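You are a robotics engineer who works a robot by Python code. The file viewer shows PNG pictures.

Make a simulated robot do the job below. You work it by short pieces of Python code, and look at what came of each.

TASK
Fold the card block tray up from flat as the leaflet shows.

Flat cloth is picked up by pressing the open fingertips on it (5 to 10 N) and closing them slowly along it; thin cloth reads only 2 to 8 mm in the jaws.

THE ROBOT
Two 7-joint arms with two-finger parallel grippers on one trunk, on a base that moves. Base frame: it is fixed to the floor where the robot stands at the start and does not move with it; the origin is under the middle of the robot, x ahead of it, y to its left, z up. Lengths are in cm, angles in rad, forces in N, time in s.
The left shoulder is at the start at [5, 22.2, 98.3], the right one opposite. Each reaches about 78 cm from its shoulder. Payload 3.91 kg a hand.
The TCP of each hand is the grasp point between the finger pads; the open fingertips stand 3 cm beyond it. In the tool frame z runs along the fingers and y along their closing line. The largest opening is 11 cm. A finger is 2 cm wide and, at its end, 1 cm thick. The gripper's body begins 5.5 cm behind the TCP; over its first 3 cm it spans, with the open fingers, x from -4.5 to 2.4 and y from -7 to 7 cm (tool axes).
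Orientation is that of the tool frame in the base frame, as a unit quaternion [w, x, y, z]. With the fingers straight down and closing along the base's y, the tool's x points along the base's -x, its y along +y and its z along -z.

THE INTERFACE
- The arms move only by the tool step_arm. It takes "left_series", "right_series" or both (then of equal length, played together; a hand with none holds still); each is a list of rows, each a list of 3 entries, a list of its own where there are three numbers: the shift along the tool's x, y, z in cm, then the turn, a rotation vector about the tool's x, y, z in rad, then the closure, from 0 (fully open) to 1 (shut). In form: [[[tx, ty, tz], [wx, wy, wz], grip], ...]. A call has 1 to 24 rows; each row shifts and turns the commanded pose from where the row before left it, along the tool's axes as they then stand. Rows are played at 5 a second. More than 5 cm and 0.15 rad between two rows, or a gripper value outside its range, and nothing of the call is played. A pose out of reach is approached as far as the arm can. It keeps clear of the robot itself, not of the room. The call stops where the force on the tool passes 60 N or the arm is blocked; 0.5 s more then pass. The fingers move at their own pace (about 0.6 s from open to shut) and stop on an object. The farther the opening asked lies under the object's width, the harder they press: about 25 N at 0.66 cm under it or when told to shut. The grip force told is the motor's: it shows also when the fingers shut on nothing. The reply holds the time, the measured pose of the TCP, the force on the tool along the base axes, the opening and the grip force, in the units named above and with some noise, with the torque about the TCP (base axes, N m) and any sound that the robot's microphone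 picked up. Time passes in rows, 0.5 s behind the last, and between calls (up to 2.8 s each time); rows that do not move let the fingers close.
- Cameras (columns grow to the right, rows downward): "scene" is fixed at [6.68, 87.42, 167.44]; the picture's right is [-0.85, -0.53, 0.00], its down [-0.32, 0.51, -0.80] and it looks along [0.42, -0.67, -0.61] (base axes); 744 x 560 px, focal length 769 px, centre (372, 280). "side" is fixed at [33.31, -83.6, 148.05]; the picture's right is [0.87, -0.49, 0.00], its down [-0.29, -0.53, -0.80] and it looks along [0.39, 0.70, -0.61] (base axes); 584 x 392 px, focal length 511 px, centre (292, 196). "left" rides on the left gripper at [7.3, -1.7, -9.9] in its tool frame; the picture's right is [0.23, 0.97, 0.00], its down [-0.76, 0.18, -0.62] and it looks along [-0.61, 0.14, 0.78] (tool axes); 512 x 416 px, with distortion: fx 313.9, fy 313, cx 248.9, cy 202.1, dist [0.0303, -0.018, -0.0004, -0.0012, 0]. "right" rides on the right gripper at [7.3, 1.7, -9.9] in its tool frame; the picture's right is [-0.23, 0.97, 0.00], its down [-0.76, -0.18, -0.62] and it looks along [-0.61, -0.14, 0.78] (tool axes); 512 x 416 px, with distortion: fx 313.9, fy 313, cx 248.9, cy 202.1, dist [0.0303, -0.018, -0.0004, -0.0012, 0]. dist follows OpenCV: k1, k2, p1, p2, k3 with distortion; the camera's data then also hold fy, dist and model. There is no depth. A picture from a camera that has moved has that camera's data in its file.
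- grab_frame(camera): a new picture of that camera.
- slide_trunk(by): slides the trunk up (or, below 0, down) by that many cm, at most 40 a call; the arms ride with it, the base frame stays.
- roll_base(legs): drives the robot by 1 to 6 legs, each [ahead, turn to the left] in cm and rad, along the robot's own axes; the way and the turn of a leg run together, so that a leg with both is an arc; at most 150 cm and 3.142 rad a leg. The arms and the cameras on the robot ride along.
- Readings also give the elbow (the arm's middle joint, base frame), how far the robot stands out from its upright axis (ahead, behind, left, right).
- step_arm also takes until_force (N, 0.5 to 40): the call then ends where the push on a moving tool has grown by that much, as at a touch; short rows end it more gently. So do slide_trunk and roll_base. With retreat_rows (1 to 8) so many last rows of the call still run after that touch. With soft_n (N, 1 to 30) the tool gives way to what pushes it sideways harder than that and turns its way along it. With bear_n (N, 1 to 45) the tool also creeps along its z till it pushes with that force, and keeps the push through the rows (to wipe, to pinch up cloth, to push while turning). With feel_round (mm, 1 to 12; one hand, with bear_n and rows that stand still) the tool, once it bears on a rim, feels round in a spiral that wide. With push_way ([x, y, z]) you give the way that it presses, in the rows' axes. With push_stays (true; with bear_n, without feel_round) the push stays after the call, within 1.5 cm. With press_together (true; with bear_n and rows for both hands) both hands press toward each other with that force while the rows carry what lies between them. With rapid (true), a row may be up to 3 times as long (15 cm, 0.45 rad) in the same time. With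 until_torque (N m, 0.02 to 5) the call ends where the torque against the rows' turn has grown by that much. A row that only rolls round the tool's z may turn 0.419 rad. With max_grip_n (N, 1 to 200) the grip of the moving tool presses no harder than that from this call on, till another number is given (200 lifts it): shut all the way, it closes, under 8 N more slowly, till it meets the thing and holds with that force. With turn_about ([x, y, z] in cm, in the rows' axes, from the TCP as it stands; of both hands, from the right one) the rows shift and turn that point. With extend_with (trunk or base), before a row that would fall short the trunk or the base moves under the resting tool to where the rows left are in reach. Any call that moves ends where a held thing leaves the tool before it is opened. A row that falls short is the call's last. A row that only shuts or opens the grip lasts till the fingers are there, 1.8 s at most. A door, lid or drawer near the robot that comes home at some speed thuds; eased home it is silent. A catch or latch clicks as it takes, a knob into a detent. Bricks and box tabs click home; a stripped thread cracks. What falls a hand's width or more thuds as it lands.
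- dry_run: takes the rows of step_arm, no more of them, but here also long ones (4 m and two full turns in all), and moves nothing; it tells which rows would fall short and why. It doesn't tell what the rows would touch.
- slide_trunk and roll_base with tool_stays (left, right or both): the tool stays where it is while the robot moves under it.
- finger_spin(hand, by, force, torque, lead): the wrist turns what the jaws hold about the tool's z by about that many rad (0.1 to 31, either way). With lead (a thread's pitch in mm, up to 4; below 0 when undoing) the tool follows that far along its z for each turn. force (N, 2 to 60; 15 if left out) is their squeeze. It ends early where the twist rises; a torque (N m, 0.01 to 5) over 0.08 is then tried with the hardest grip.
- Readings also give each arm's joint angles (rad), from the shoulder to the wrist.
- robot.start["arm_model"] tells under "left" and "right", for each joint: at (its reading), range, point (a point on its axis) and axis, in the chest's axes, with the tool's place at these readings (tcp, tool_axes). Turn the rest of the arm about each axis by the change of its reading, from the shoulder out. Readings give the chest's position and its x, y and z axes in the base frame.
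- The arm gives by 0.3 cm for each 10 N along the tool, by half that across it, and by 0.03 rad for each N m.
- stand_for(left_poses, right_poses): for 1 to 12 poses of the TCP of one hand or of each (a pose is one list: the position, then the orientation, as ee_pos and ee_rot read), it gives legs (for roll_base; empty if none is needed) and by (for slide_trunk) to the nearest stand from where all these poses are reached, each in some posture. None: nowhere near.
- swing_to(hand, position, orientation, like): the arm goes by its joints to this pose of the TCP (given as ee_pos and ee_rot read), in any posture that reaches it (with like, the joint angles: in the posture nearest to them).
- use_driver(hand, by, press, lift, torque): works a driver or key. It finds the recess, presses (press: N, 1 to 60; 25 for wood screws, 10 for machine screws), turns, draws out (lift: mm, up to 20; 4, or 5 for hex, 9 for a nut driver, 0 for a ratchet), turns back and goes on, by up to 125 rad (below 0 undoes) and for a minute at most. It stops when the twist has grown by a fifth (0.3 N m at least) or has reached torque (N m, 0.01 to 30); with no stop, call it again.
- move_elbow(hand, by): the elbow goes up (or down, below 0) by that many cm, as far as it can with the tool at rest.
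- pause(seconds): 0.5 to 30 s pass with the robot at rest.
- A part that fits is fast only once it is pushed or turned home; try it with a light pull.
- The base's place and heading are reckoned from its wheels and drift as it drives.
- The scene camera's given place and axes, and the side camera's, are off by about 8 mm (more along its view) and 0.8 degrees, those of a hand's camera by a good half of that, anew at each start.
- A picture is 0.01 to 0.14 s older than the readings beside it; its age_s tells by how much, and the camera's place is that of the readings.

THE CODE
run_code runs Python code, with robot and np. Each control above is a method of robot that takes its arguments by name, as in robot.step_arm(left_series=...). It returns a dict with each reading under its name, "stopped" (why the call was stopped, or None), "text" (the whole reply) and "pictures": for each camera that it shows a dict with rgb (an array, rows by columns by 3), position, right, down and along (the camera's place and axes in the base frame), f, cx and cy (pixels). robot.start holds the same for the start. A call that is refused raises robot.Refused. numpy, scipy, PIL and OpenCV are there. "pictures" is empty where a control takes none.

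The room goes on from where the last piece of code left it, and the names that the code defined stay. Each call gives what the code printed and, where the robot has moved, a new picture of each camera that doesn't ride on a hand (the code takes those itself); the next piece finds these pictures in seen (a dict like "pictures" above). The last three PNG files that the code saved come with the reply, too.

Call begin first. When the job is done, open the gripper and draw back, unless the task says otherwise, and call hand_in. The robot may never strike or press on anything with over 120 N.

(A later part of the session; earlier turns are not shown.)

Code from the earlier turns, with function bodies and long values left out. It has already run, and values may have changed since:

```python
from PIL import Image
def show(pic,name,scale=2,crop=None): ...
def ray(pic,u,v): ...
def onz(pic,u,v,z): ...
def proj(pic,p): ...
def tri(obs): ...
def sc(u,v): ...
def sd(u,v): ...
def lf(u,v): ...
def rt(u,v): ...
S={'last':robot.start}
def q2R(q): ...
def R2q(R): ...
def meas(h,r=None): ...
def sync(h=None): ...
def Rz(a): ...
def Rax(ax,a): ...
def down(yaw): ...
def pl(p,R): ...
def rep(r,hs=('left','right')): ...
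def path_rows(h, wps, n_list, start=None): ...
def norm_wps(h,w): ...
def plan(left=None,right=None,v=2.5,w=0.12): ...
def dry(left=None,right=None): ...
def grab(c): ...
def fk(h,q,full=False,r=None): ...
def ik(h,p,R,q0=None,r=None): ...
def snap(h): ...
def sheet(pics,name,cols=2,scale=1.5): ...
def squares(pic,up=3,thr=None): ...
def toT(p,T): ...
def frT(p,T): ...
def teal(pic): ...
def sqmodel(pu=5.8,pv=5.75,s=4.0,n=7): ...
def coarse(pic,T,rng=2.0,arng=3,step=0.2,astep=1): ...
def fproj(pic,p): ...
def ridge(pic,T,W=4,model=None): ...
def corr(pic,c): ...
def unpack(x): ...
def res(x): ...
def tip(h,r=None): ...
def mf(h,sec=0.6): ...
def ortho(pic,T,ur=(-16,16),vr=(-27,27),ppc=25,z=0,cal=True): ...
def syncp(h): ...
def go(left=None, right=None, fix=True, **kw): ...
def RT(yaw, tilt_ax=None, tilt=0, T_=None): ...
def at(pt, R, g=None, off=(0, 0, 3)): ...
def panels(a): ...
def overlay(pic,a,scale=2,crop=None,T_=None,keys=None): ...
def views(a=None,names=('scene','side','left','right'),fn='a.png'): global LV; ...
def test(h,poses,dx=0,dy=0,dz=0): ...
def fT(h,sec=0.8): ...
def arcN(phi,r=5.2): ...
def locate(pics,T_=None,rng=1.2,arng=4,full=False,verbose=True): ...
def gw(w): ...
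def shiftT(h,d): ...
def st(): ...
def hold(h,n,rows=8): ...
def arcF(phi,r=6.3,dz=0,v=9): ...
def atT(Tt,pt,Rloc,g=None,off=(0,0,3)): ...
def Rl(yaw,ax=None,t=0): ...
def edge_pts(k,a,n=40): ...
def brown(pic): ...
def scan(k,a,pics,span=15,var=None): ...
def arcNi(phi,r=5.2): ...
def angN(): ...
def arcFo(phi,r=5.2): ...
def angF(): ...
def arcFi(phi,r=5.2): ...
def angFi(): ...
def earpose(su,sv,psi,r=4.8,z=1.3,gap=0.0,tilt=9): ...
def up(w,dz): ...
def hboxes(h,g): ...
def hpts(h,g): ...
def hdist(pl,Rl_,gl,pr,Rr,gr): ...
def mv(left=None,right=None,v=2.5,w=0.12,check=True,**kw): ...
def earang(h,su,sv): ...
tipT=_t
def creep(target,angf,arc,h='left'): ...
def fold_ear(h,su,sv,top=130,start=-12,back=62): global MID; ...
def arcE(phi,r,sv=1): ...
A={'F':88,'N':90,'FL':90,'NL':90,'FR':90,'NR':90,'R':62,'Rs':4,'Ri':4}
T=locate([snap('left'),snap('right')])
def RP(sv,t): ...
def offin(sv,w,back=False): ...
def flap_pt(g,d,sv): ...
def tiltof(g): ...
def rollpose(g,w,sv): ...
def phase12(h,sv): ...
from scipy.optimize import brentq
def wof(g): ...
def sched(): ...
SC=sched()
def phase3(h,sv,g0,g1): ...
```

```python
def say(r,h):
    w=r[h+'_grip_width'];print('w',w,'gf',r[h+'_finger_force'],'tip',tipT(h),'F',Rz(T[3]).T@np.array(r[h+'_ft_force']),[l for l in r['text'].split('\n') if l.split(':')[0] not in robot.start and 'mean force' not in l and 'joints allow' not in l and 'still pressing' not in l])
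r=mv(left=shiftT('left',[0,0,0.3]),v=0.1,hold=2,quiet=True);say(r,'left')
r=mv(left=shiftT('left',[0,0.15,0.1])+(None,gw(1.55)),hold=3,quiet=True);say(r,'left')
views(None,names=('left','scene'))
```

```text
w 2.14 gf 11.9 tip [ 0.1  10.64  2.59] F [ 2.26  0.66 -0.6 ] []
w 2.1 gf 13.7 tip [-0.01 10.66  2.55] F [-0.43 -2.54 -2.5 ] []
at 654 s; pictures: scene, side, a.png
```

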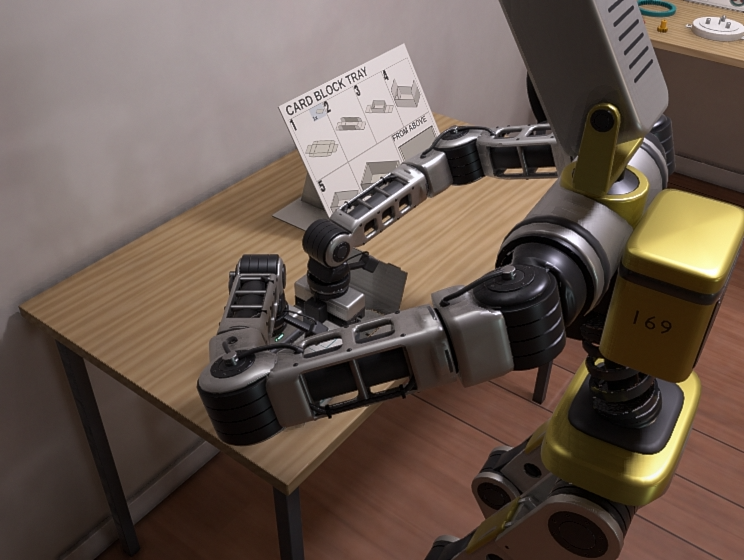

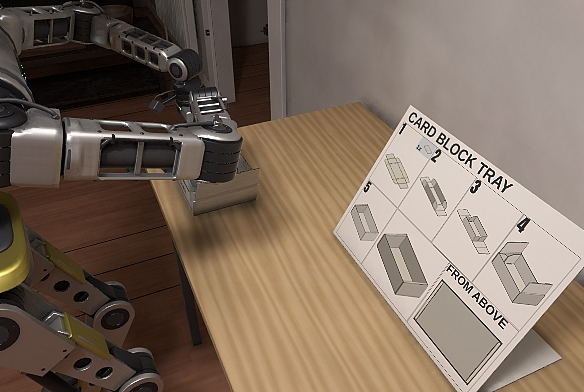

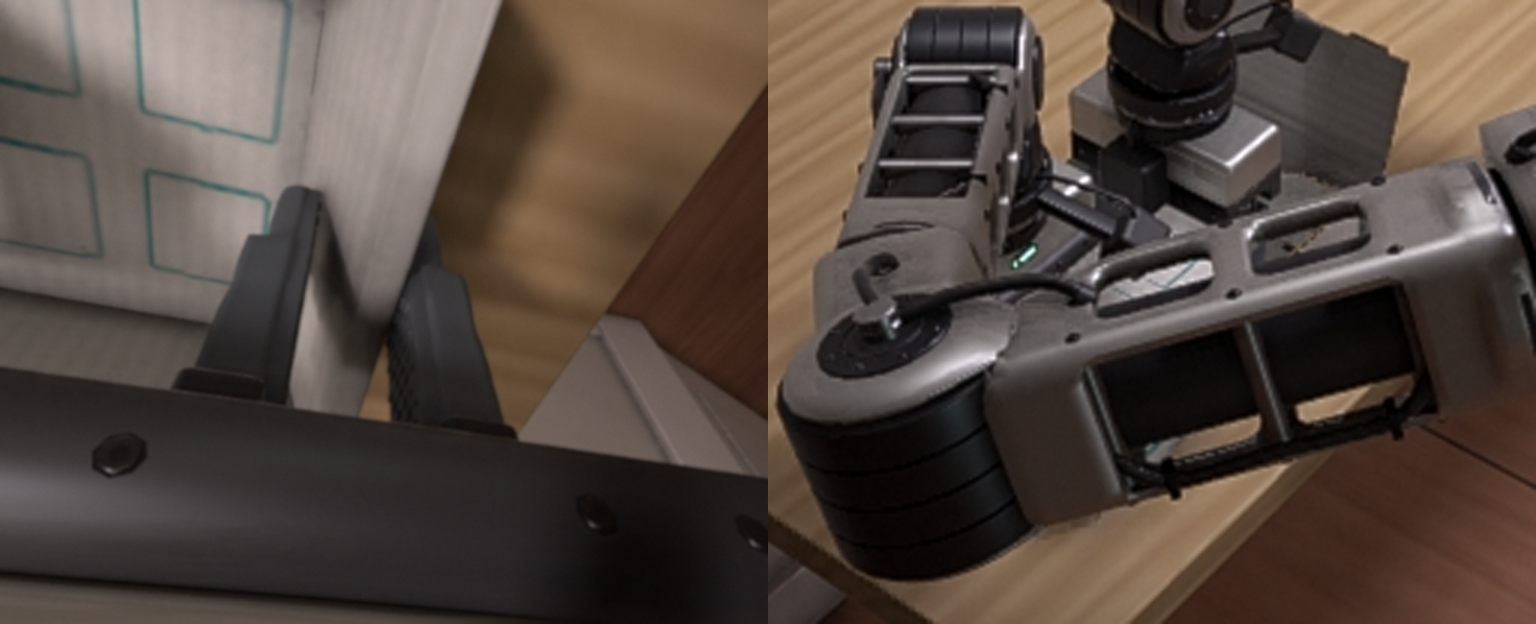

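```python
r=mv(left=shiftT('left',[0,-0.1,-0.05])+(None,gw(2.0)),hold=2,quiet=True);say(r,'left')
show(snap('left'),'b.png',5,(150,0,350,290))
sync('right')
go(right=shiftT('right',[0,0,4]),v=0.8)
Rlook=RT(90,[1,0,0],18);print(Rz(T[3]).T@Rlook[:,2])
go(right=at((0,-1,5.5),Rlook,gw(10)),v=1,w=0.05)
pr_=snap('right');show(pr_,'a.png',2.5)
Image.fromarray(overlay(pr_,dict(A,L=87,Ls=82,Li=82),2.5)).save('c.png')
st()
```

```text
w 2.16 gf 4.1 tip [ 0.01 10.69  2.57] F [ 0.67 -2.46  0.  ] []
[-0.    0.31 -0.95]
  left tip [ 0.03 10.73  2.52] F [-0.16 -0.05  0.58] M [-0.18  0.03  0.02] dev [ 0.03  0.02 -0.15] [-0.11 -0.   -0.32] w 2.16
  right tip [ 0.2  -0.99  5.52] F [-0.07  0.1   0.11] M [ 0.02 -0.03 -0.03] dev [0.2  0.03 0.03] [-0.34 -0.14  0.04] w 10.03
at 660 s; pictures: scene, side, b.png, a.png, c.png
```

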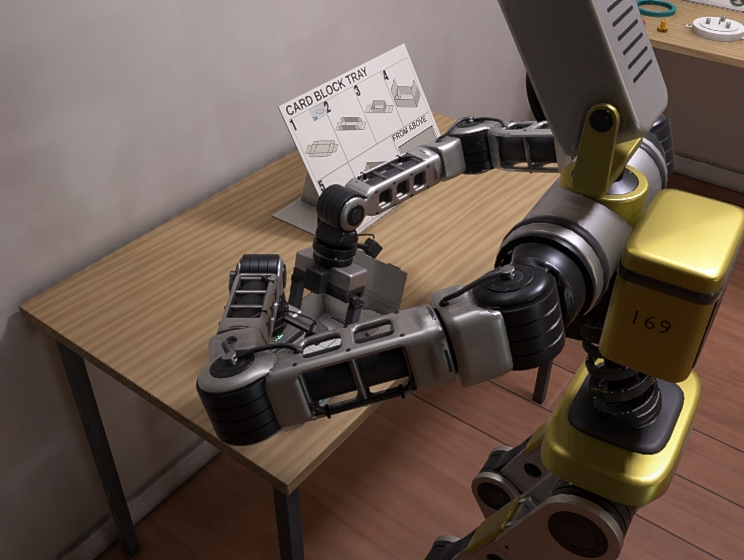

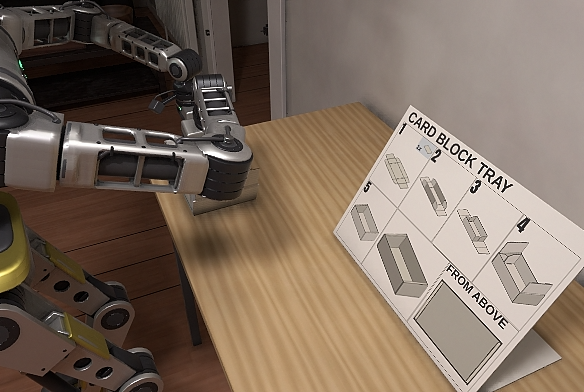

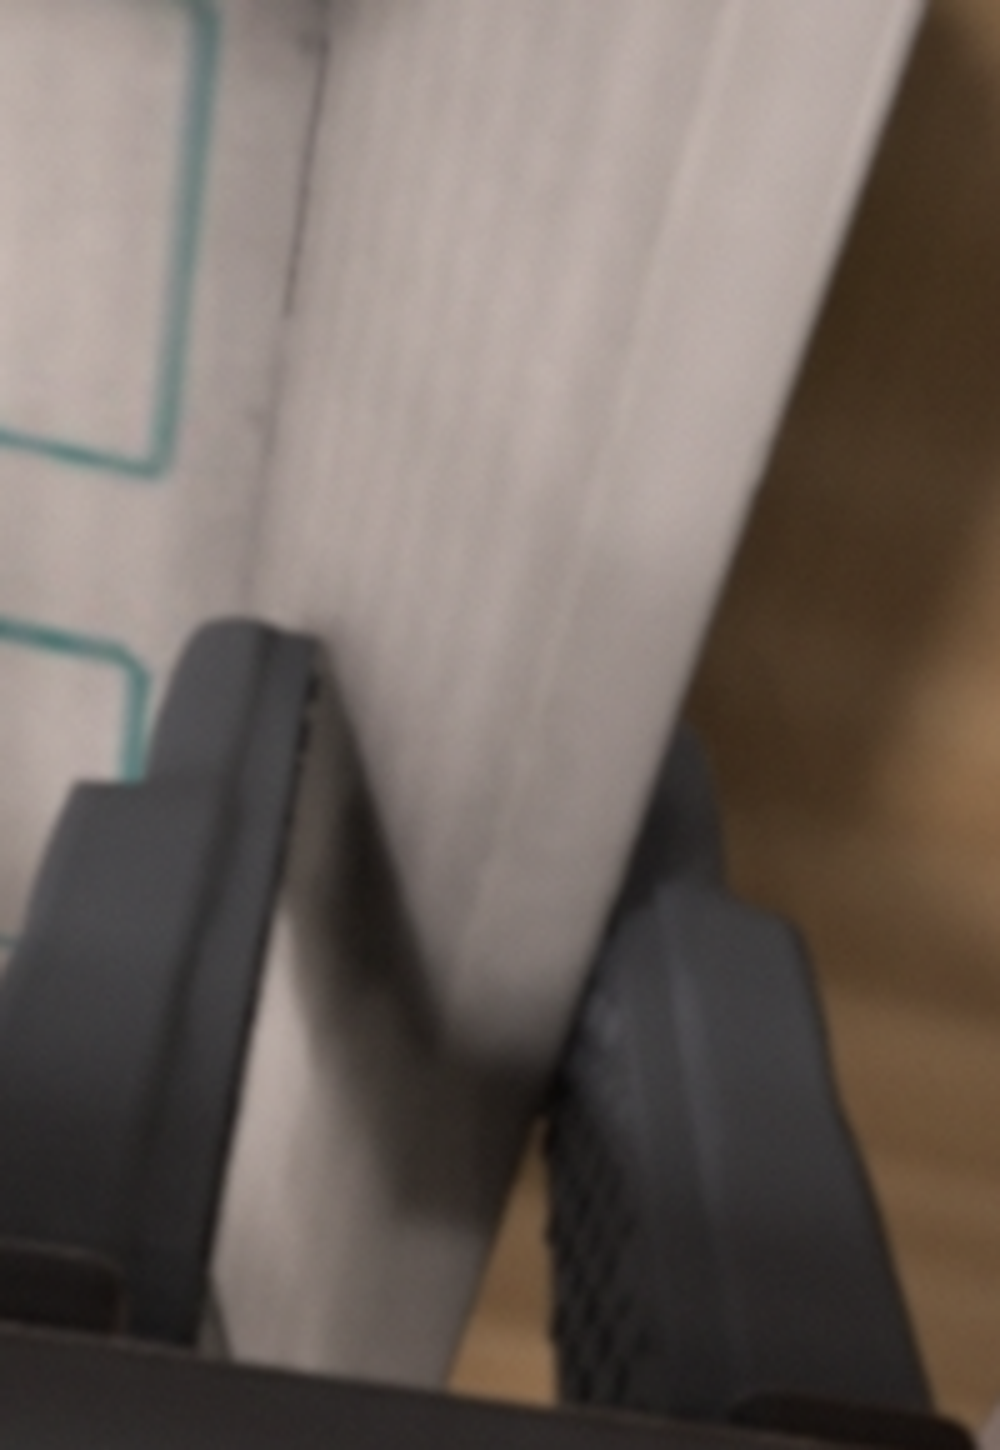

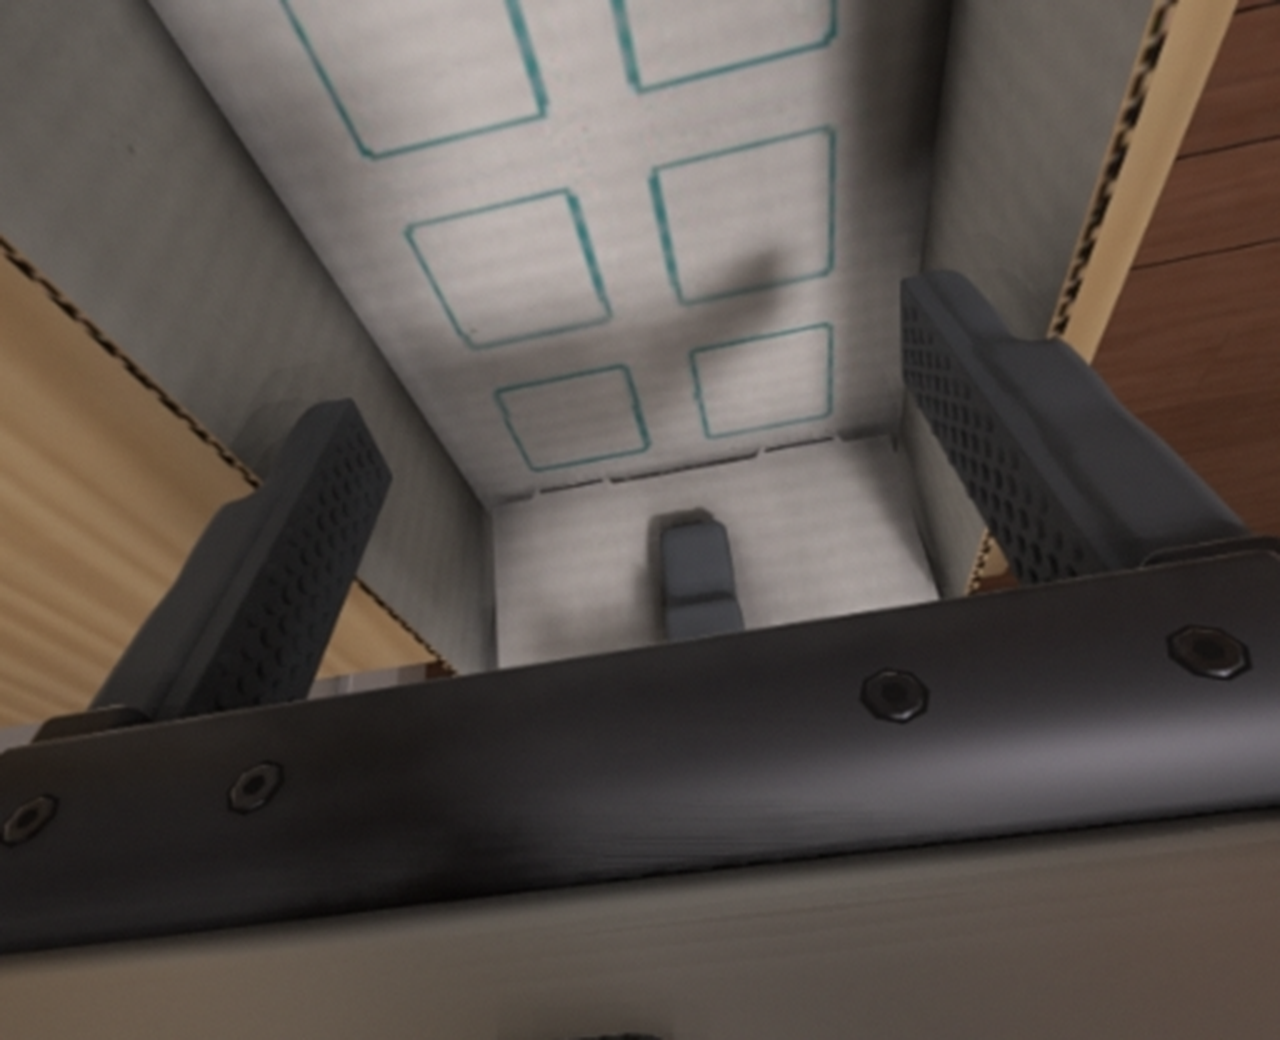

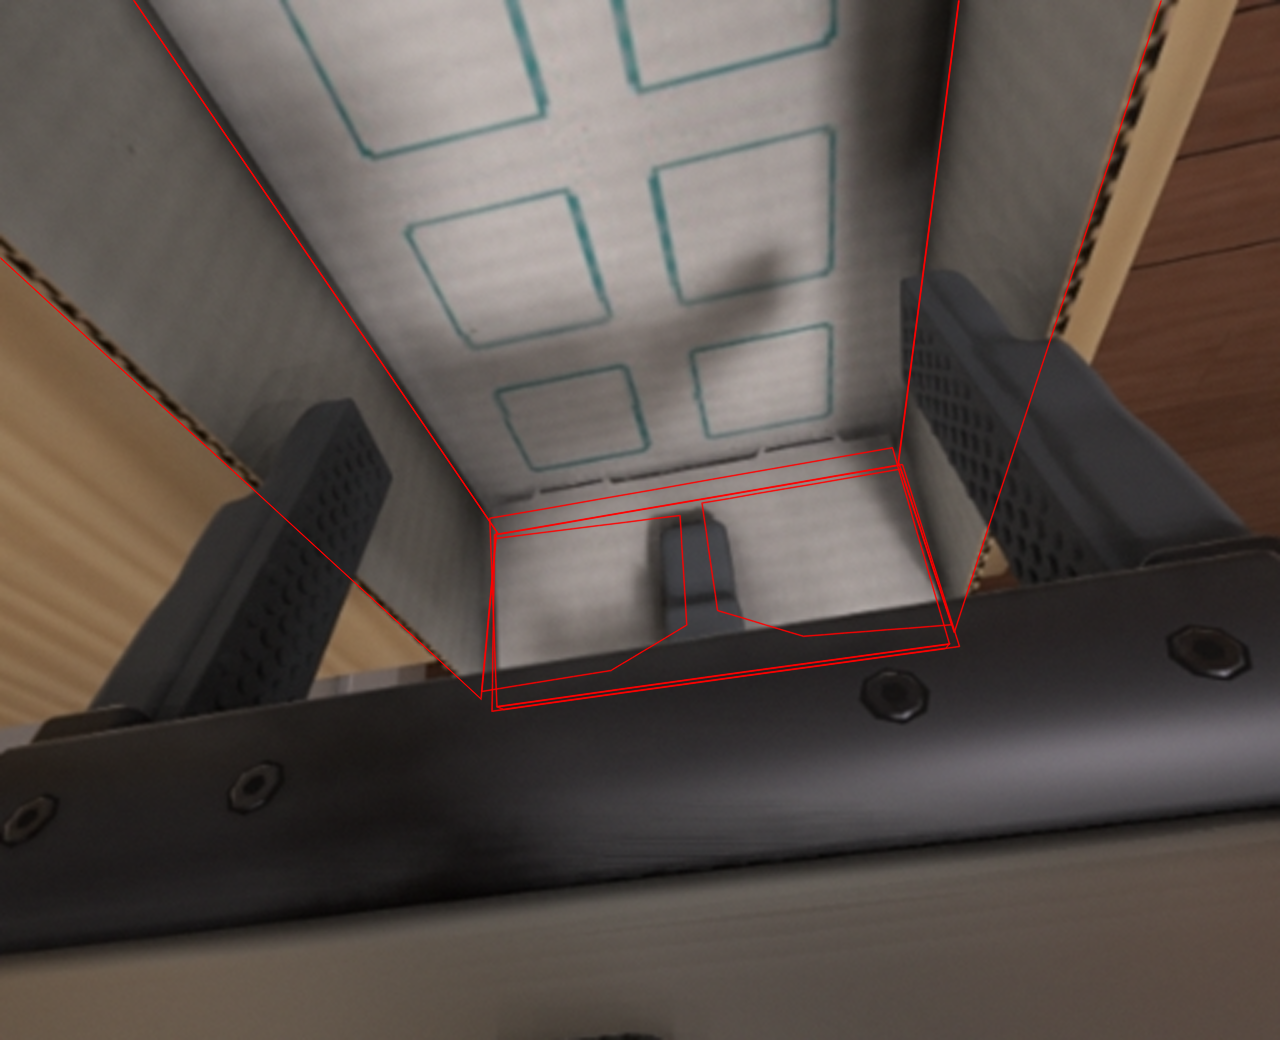

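```python
def pinchpose(sv,w,t,ztip=0.8,vo=11.55,wc=None):
    L=(6.2-ztip)/np.cos(np.radians(t))
    return at((0,sv*vo,6.2),RP(sv,t),gw(w if wc is None else wc),off=(0,sv*w/2,3-L))
# hold the tray while the grip is shifted
go(right=at((0,-4,4),RT(90),gw(8)),v=1,w=0.05)
T=locate([snap('right')])
go(right=at((0,-4,0.3),RT(90)),v=1);hold('right',10)
syncp('left')
r=mv(left=[pinchpose(1,2.55,-1,2.4,11.7),pinchpose(1,2.9,-3,1.6,11.65),pinchpose(1,3.25,-5,0.8,11.6)],v=0.3,w=0.02,hold=2,quiet=True);say(r,'left')
print(tipT('left',offin(1,3.25)),fT('left'))
sync('right');go(right=shiftT('right',[0,0,4]),v=0.8)
go(right=at((0,-1.5,5.5),RT(90,[1,0,0],18),gw(10)),v=1,w=0.05)
views(None,names=('left','right'))
```

```text
T [63.6  12.72 78.27 -3.94] n [143] rms 0.39
t 665.5 stop=None
  r p[63.32  8.71 81.36] F[-2.  -2.2 10.6] M[-0.05  0.15  0.01] w7.98 gf0.5
  >> left_mean force: [1.29, 0.51, 0.18]
  >> right_mean force: [-1.2, -1.89, 8.71]
  >> right_still pressing with: 10
  >> right joints allow a turn about the tool's z of: [3.84, -2.793]
w 3.3 gf 1.2 tip [-0.02 10.53  0.63] F [0.74 0.95 0.5 ] []
[-0.02  8.91  0.49] [0.96 0.68 0.13]
at 673 s; pictures: scene, side, a.png
```

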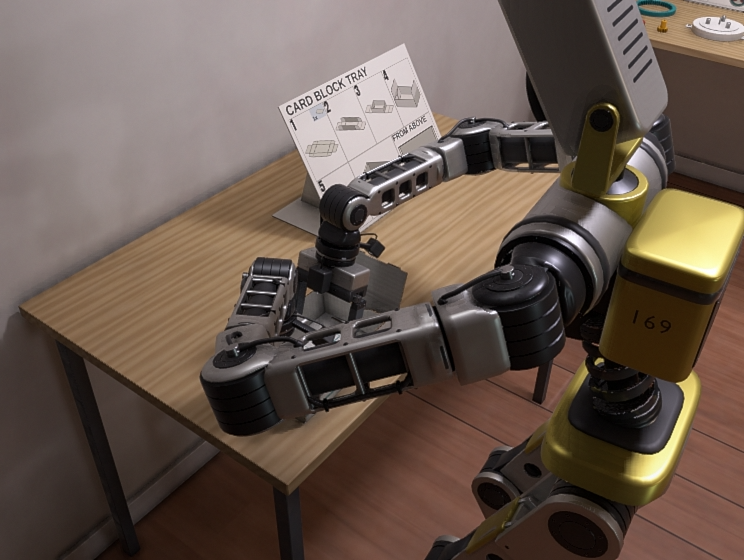

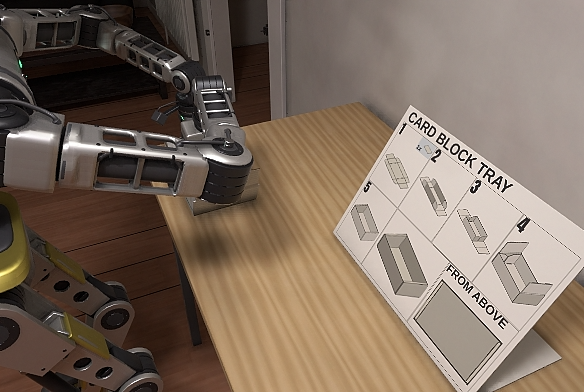

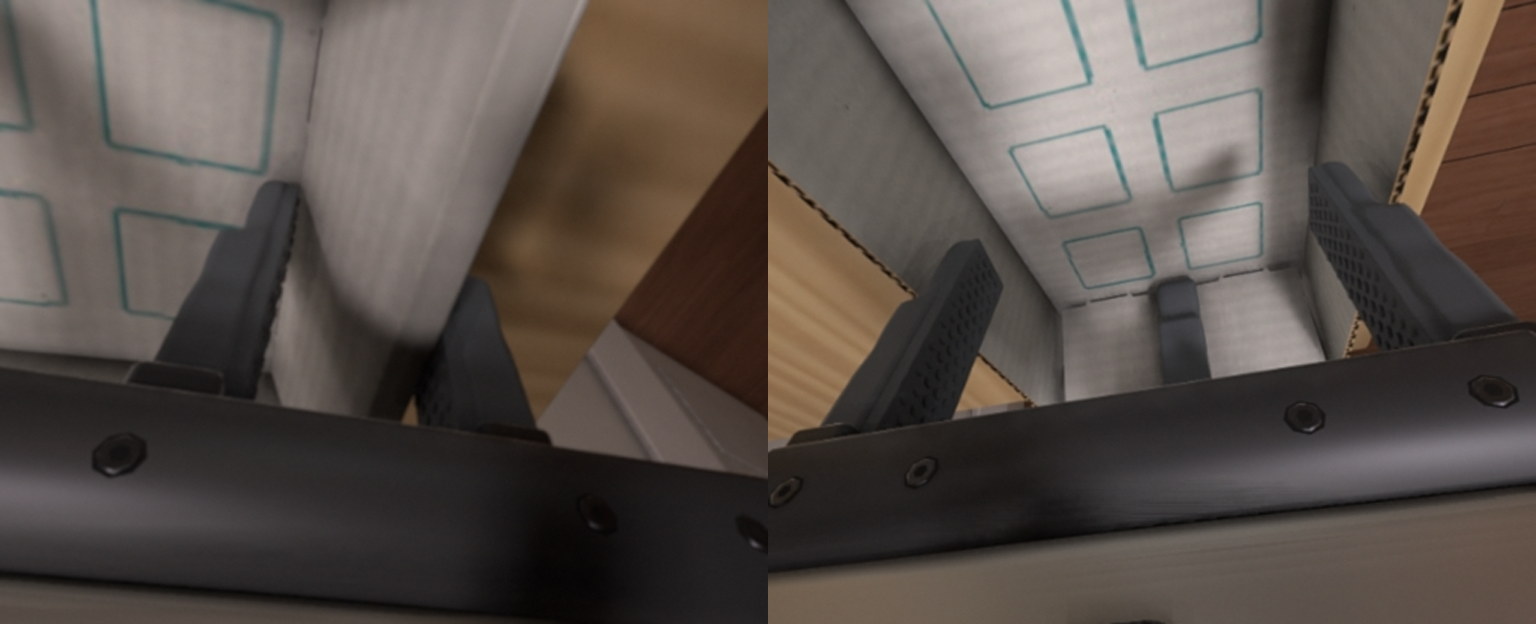

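```python
syncp('left')
for w,t in((2.85,-4),(2.45,-3),(2.05,-2)):
    r=mv(left=pinchpose(1,w,t,0.75,11.6,wc=w-0.15),v=0.2,w=0.01,hold=2,quiet=True,max_grip_n=22);say(r,'left')
    if r['left_grip_width']>w+0.6: break
views(None,names=('left','right'))
```

```text
w 2.79 gf 2.9 tip [-0.15 10.52  0.67] F [-0.46 -0.53 -0.2 ] []
t 676.2 stop=stopped in row 4 (left hand): the held thing left the tool; the commanded pose is now the measured one
  l p[64.28 23.22 82.16] F[-1.5  0.3 -0.3] M[-0.03 -0.01  0.  ] w2.26 gf0.4
  >> left_mean force: [0.16, -0.19, 2.49]
  >> right_mean force: [0.13, -0.32, -0.01]
  >> left joints allow a turn about the tool's z of: [4.014, -2.094]
  >> stopped in row 4 (left hand): the held thing left the tool; the commanded pose is now the measured one
w 2.26 gf 0.4 tip [-0.06 10.62  0.89] F [-1.52  0.2  -0.3 ] ['stopped in row 4 (left hand): the held thing left the tool; the commanded pose is now the measured one']
w 2.05 gf 6.6 tip [-0.01 10.59  0.87] F [-2.87 -0.6   5.6 ] []
at 677 s; pictures: scene, side, a.png
```

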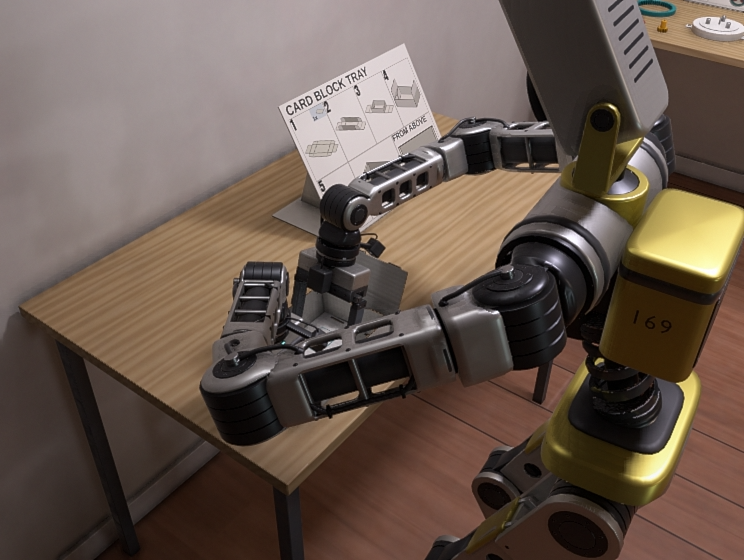

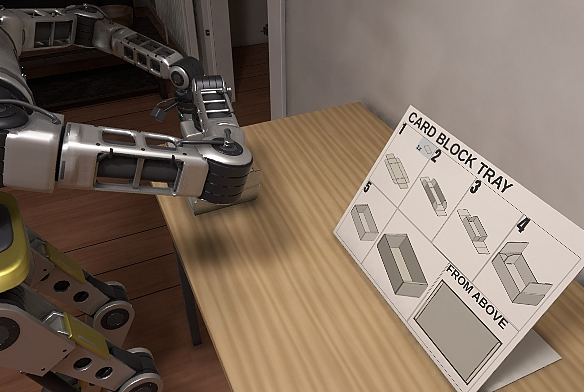

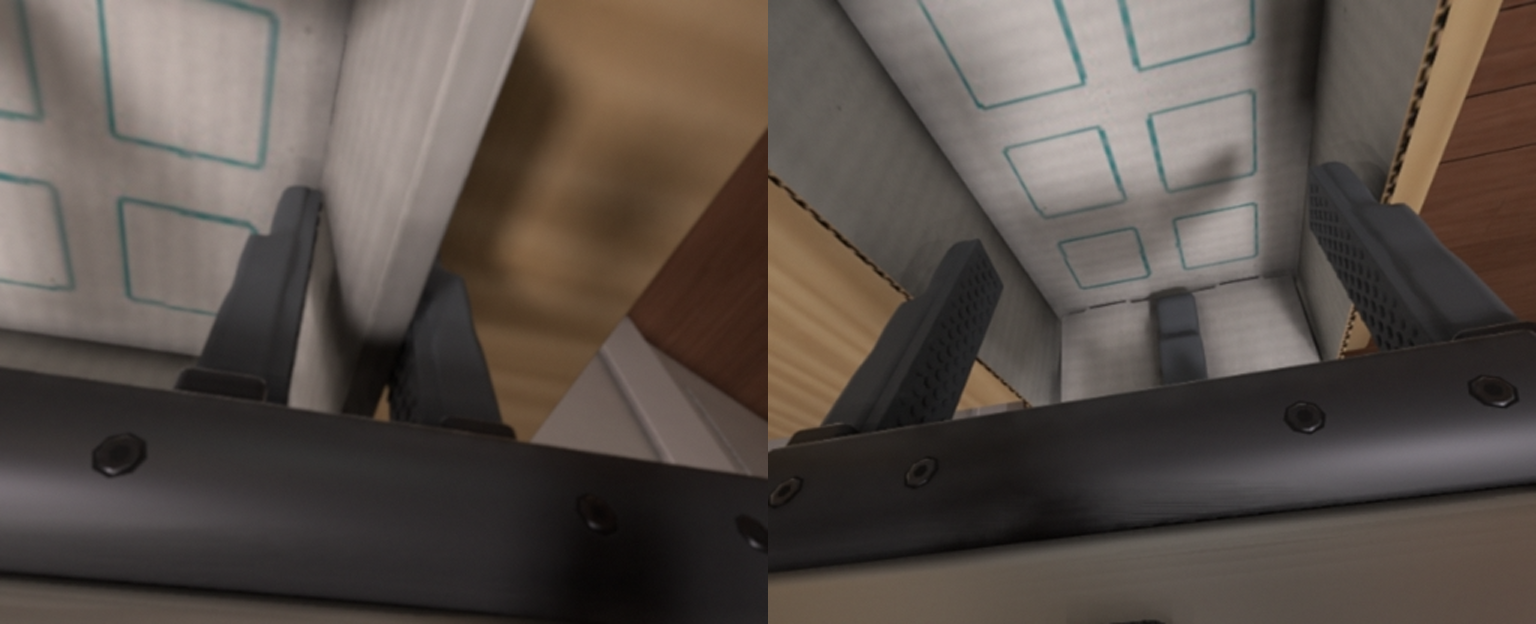

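```python
for w,t in((1.65,-1),(1.25,0),(0.9,0.5)):
    r=mv(left=pinchpose(1,w,t,0.9,11.5,wc=w-0.15),v=0.2,w=0.01,hold=3,quiet=True);say(r,'left')
    if r['left_grip_width']>w+0.6: break
views(None,names=('left','right'))
```

```text
w 1.7 gf 5.8 tip [-0.1  10.74  1.06] F [0.66 0.65 0.8 ] []
w 1.34 gf 8.9 tip [ 0.14 10.79  0.97] F [-0.07 -0.41  0.7 ] []
w 0.92 gf 5.9 tip [ 0.08 10.88  0.96] F [1.28 0.39 0.4 ] []
at 681 s; pictures: scene, side, a.png
```

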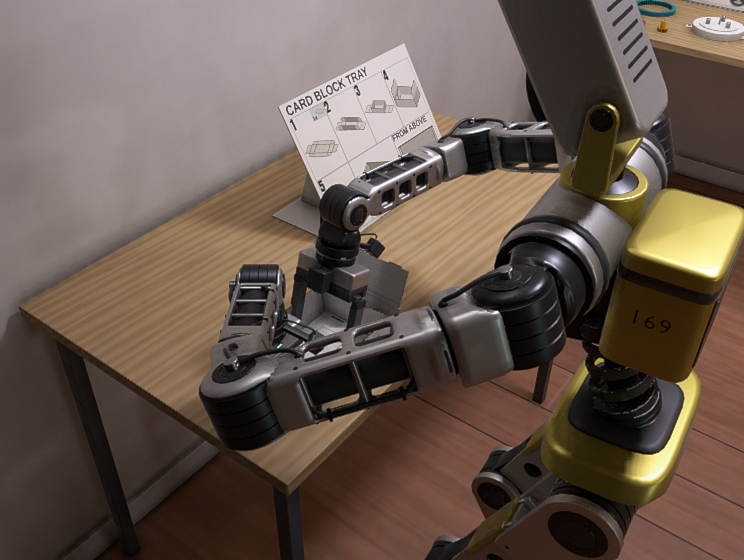

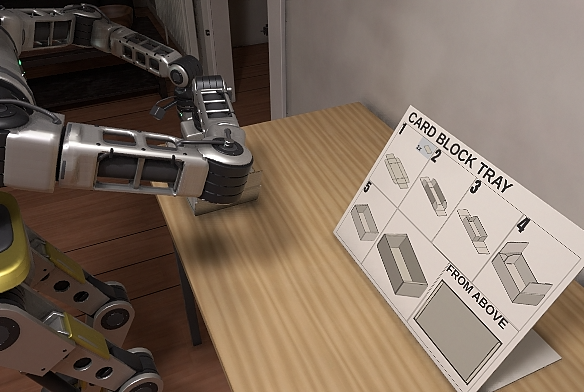

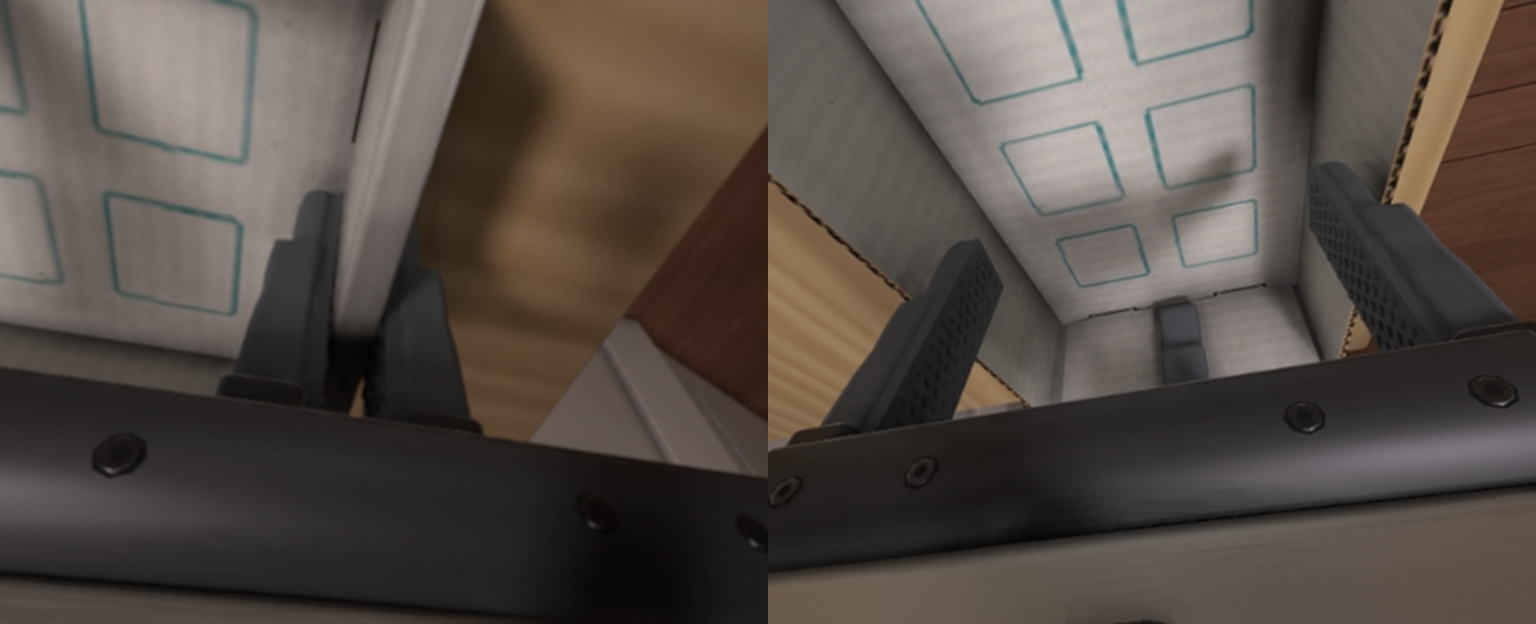

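```python
r=mv(left=(None,None,1.0),hold=5,quiet=True);print(r['text'])
show(snap('right'),'a.png',6,(170,150,400,270));show(snap('left'),'b.png',5,(170,0,340,240))
```

```text
t: 682.3
left_ee_pos: [64.42, 23.59, 82.25]
left_ee_rot: [0.002, 0.035, 0.999, -0.003]
left_ft_force: [0.4, -0.1, 1.2]
left_mean force: [0.16, -0.14, 0.62]
left_moment: [0.06, 0.04, 0.03]
left_grip_width: 0.88
left_finger_force: 24.7
left_joint angles: [1.223, 0.766, -1.581, 1.735, 1.278, -1.358, 0.918]
left_elbow: [47.36, 45.99, 107.72]
right_ee_pos: [63.42, 10.38, 86.6]
right_ee_rot: [0.112, -0.674, 0.723, 0.106]
right_ft_force: [-0.9, -0.2, 0.2]
right_mean force: [0.15, -0.06, 0.01]
right_moment: [0.01, 0.01, 0.01]
right_grip_width: 10.0
right_finger_force: 0.0
right_joint angles: [1.215, 0.251, -1.487, 1.578, 1.285, -1.262, -0.188]
right_elbow: [54.1, -22.96, 105.6]
left joints allow a turn about the tool's z of: [3.84, -2.094]
trunk travel left (down, up): [-39.7, 8.5]
robot x, y, heading: [20.89, 4.43, 0.011]
stands out: [48.7, 29.3, 47.6, 33.4]
chest position: [21.31, 4.48, 115.44]
chest axes: [[1.0, 0.0097, 0.0], [-0.0097, 1.0, 0.0], [0.0, 0.0, 1.0]]
at 682 s; pictures: scene, side, a.png, b.png
```

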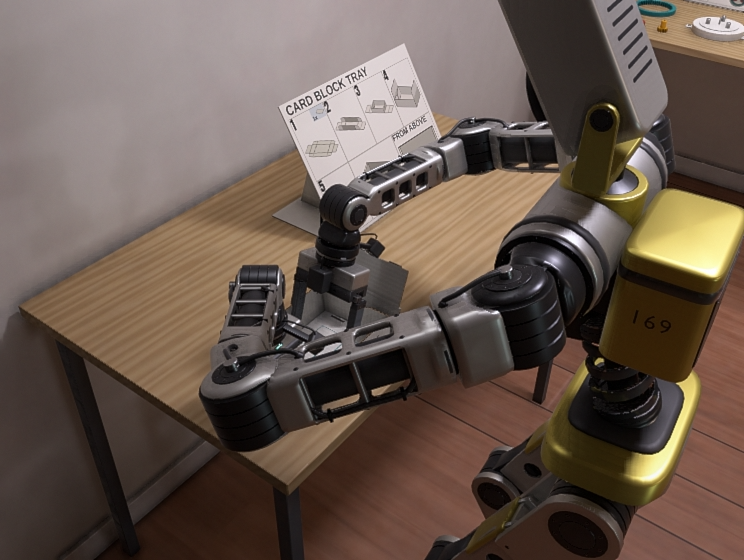

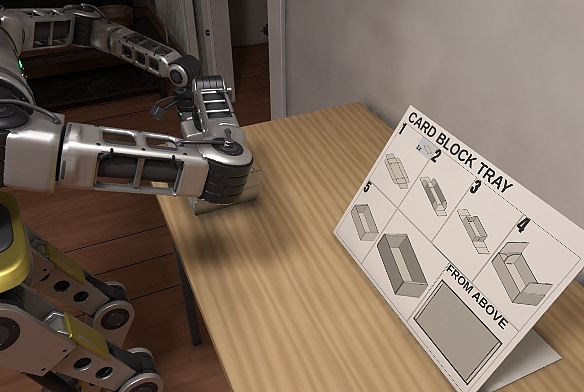

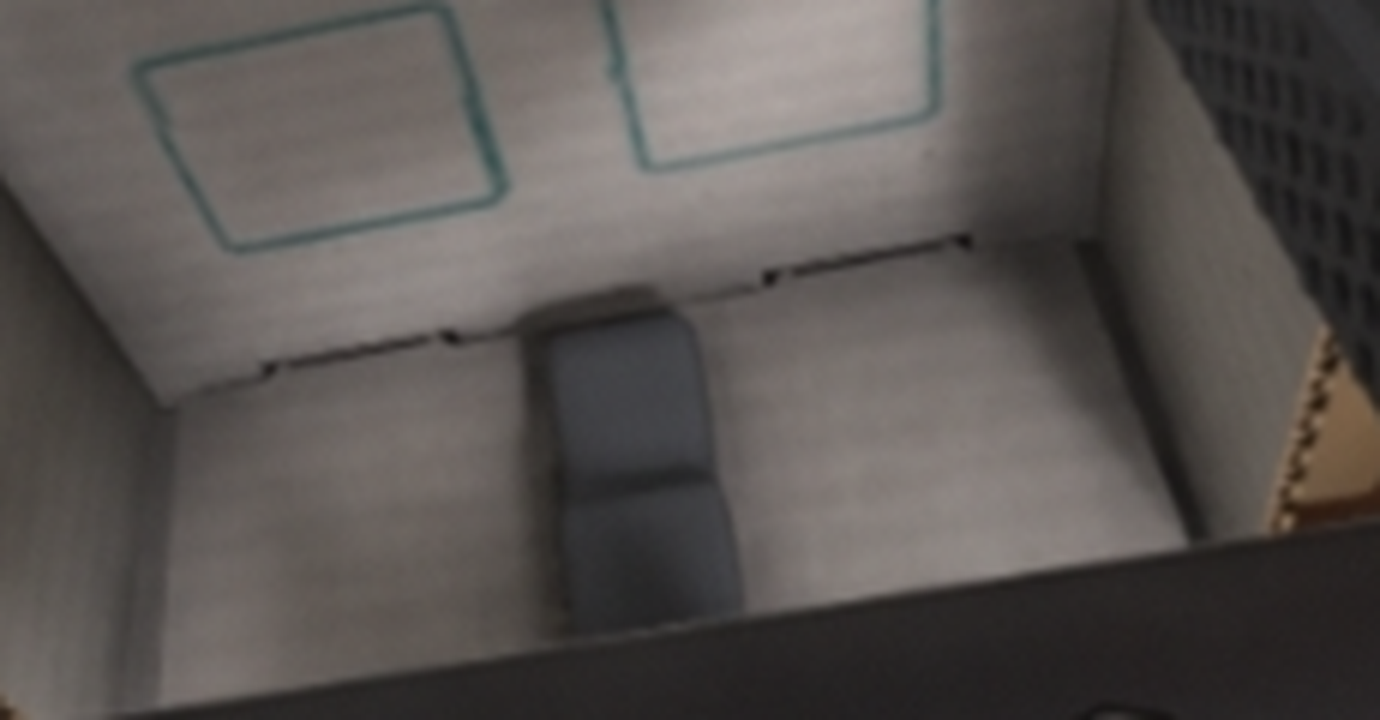

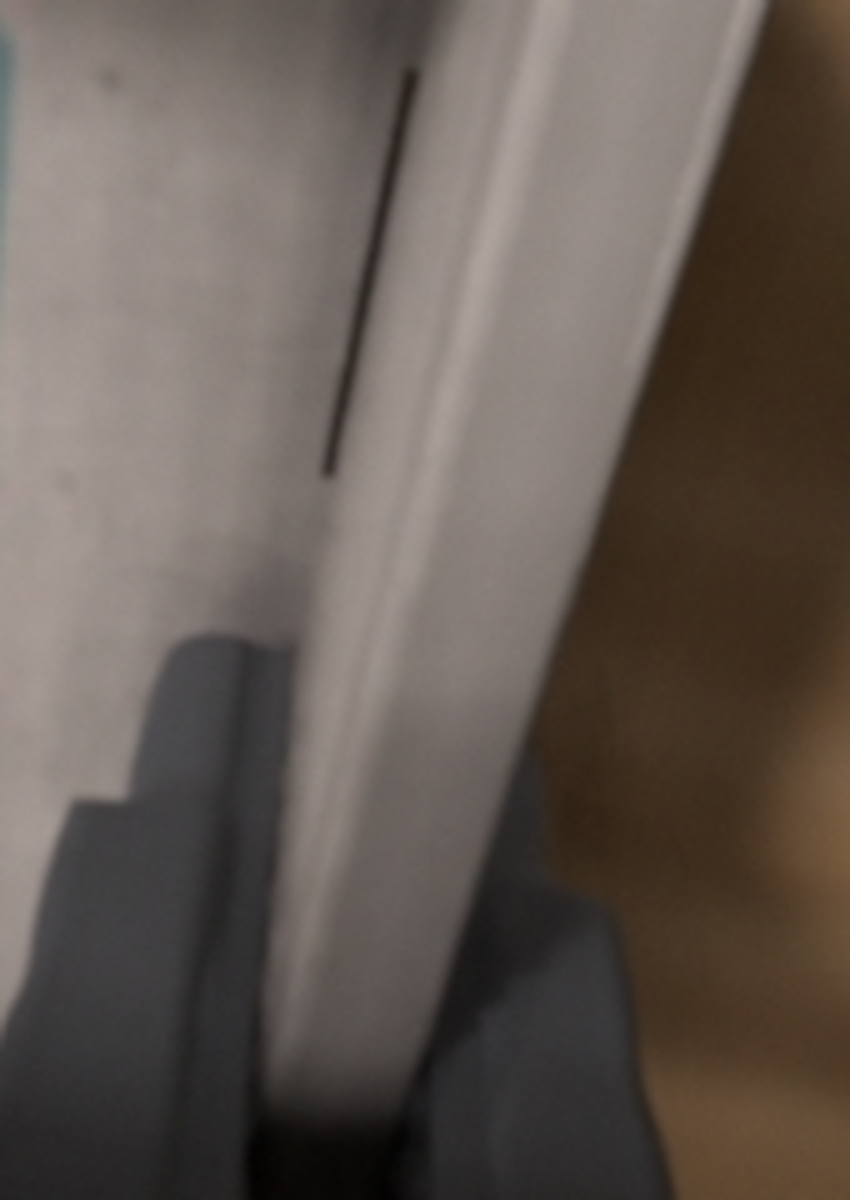

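```python
syncp('left')
for w in(1.25,1.9,3.0):
    r=mv(left=(None,None,gw(w)),hold=3,quiet=True);say(r,'left')
    if w==1.25: show(snap('right'),'b.png',6,(170,150,400,270))
st()
views(None,names=('left','right'));show(LV['right'],'c.png',6,(170,150,400,270))
```

```text
w 1.3 gf 0.2 tip [ 0.31 10.87  0.87] F [-0.45  0.77  0.1 ] []
w 1.89 gf 0.0 tip [ 0.31 10.87  0.87] F [-0.71  0.05 -0.3 ] []
w 3.01 gf 0.0 tip [ 0.3  10.87  0.87] F [ 0.22 -0.29 -0.5 ] []
  left tip [ 0.3  10.87  0.87] F [-0.34  0.08 -0.13] M [-0.02  0.03 -0.01] dev [ 0.21 -0.02 -0.11] [ 0.16 -0.24 -0.07] w 3.01
  right tip [-0.02 -1.43  5.46] F [-0.11  0.02 -0.01] M [-0.    0.01  0.01] dev [-0.02  0.02 -0.01] [-0.27  0.13 -0.06] w 10.0
at 687 s; pictures: scene, side, b.png, a.png, c.png
```

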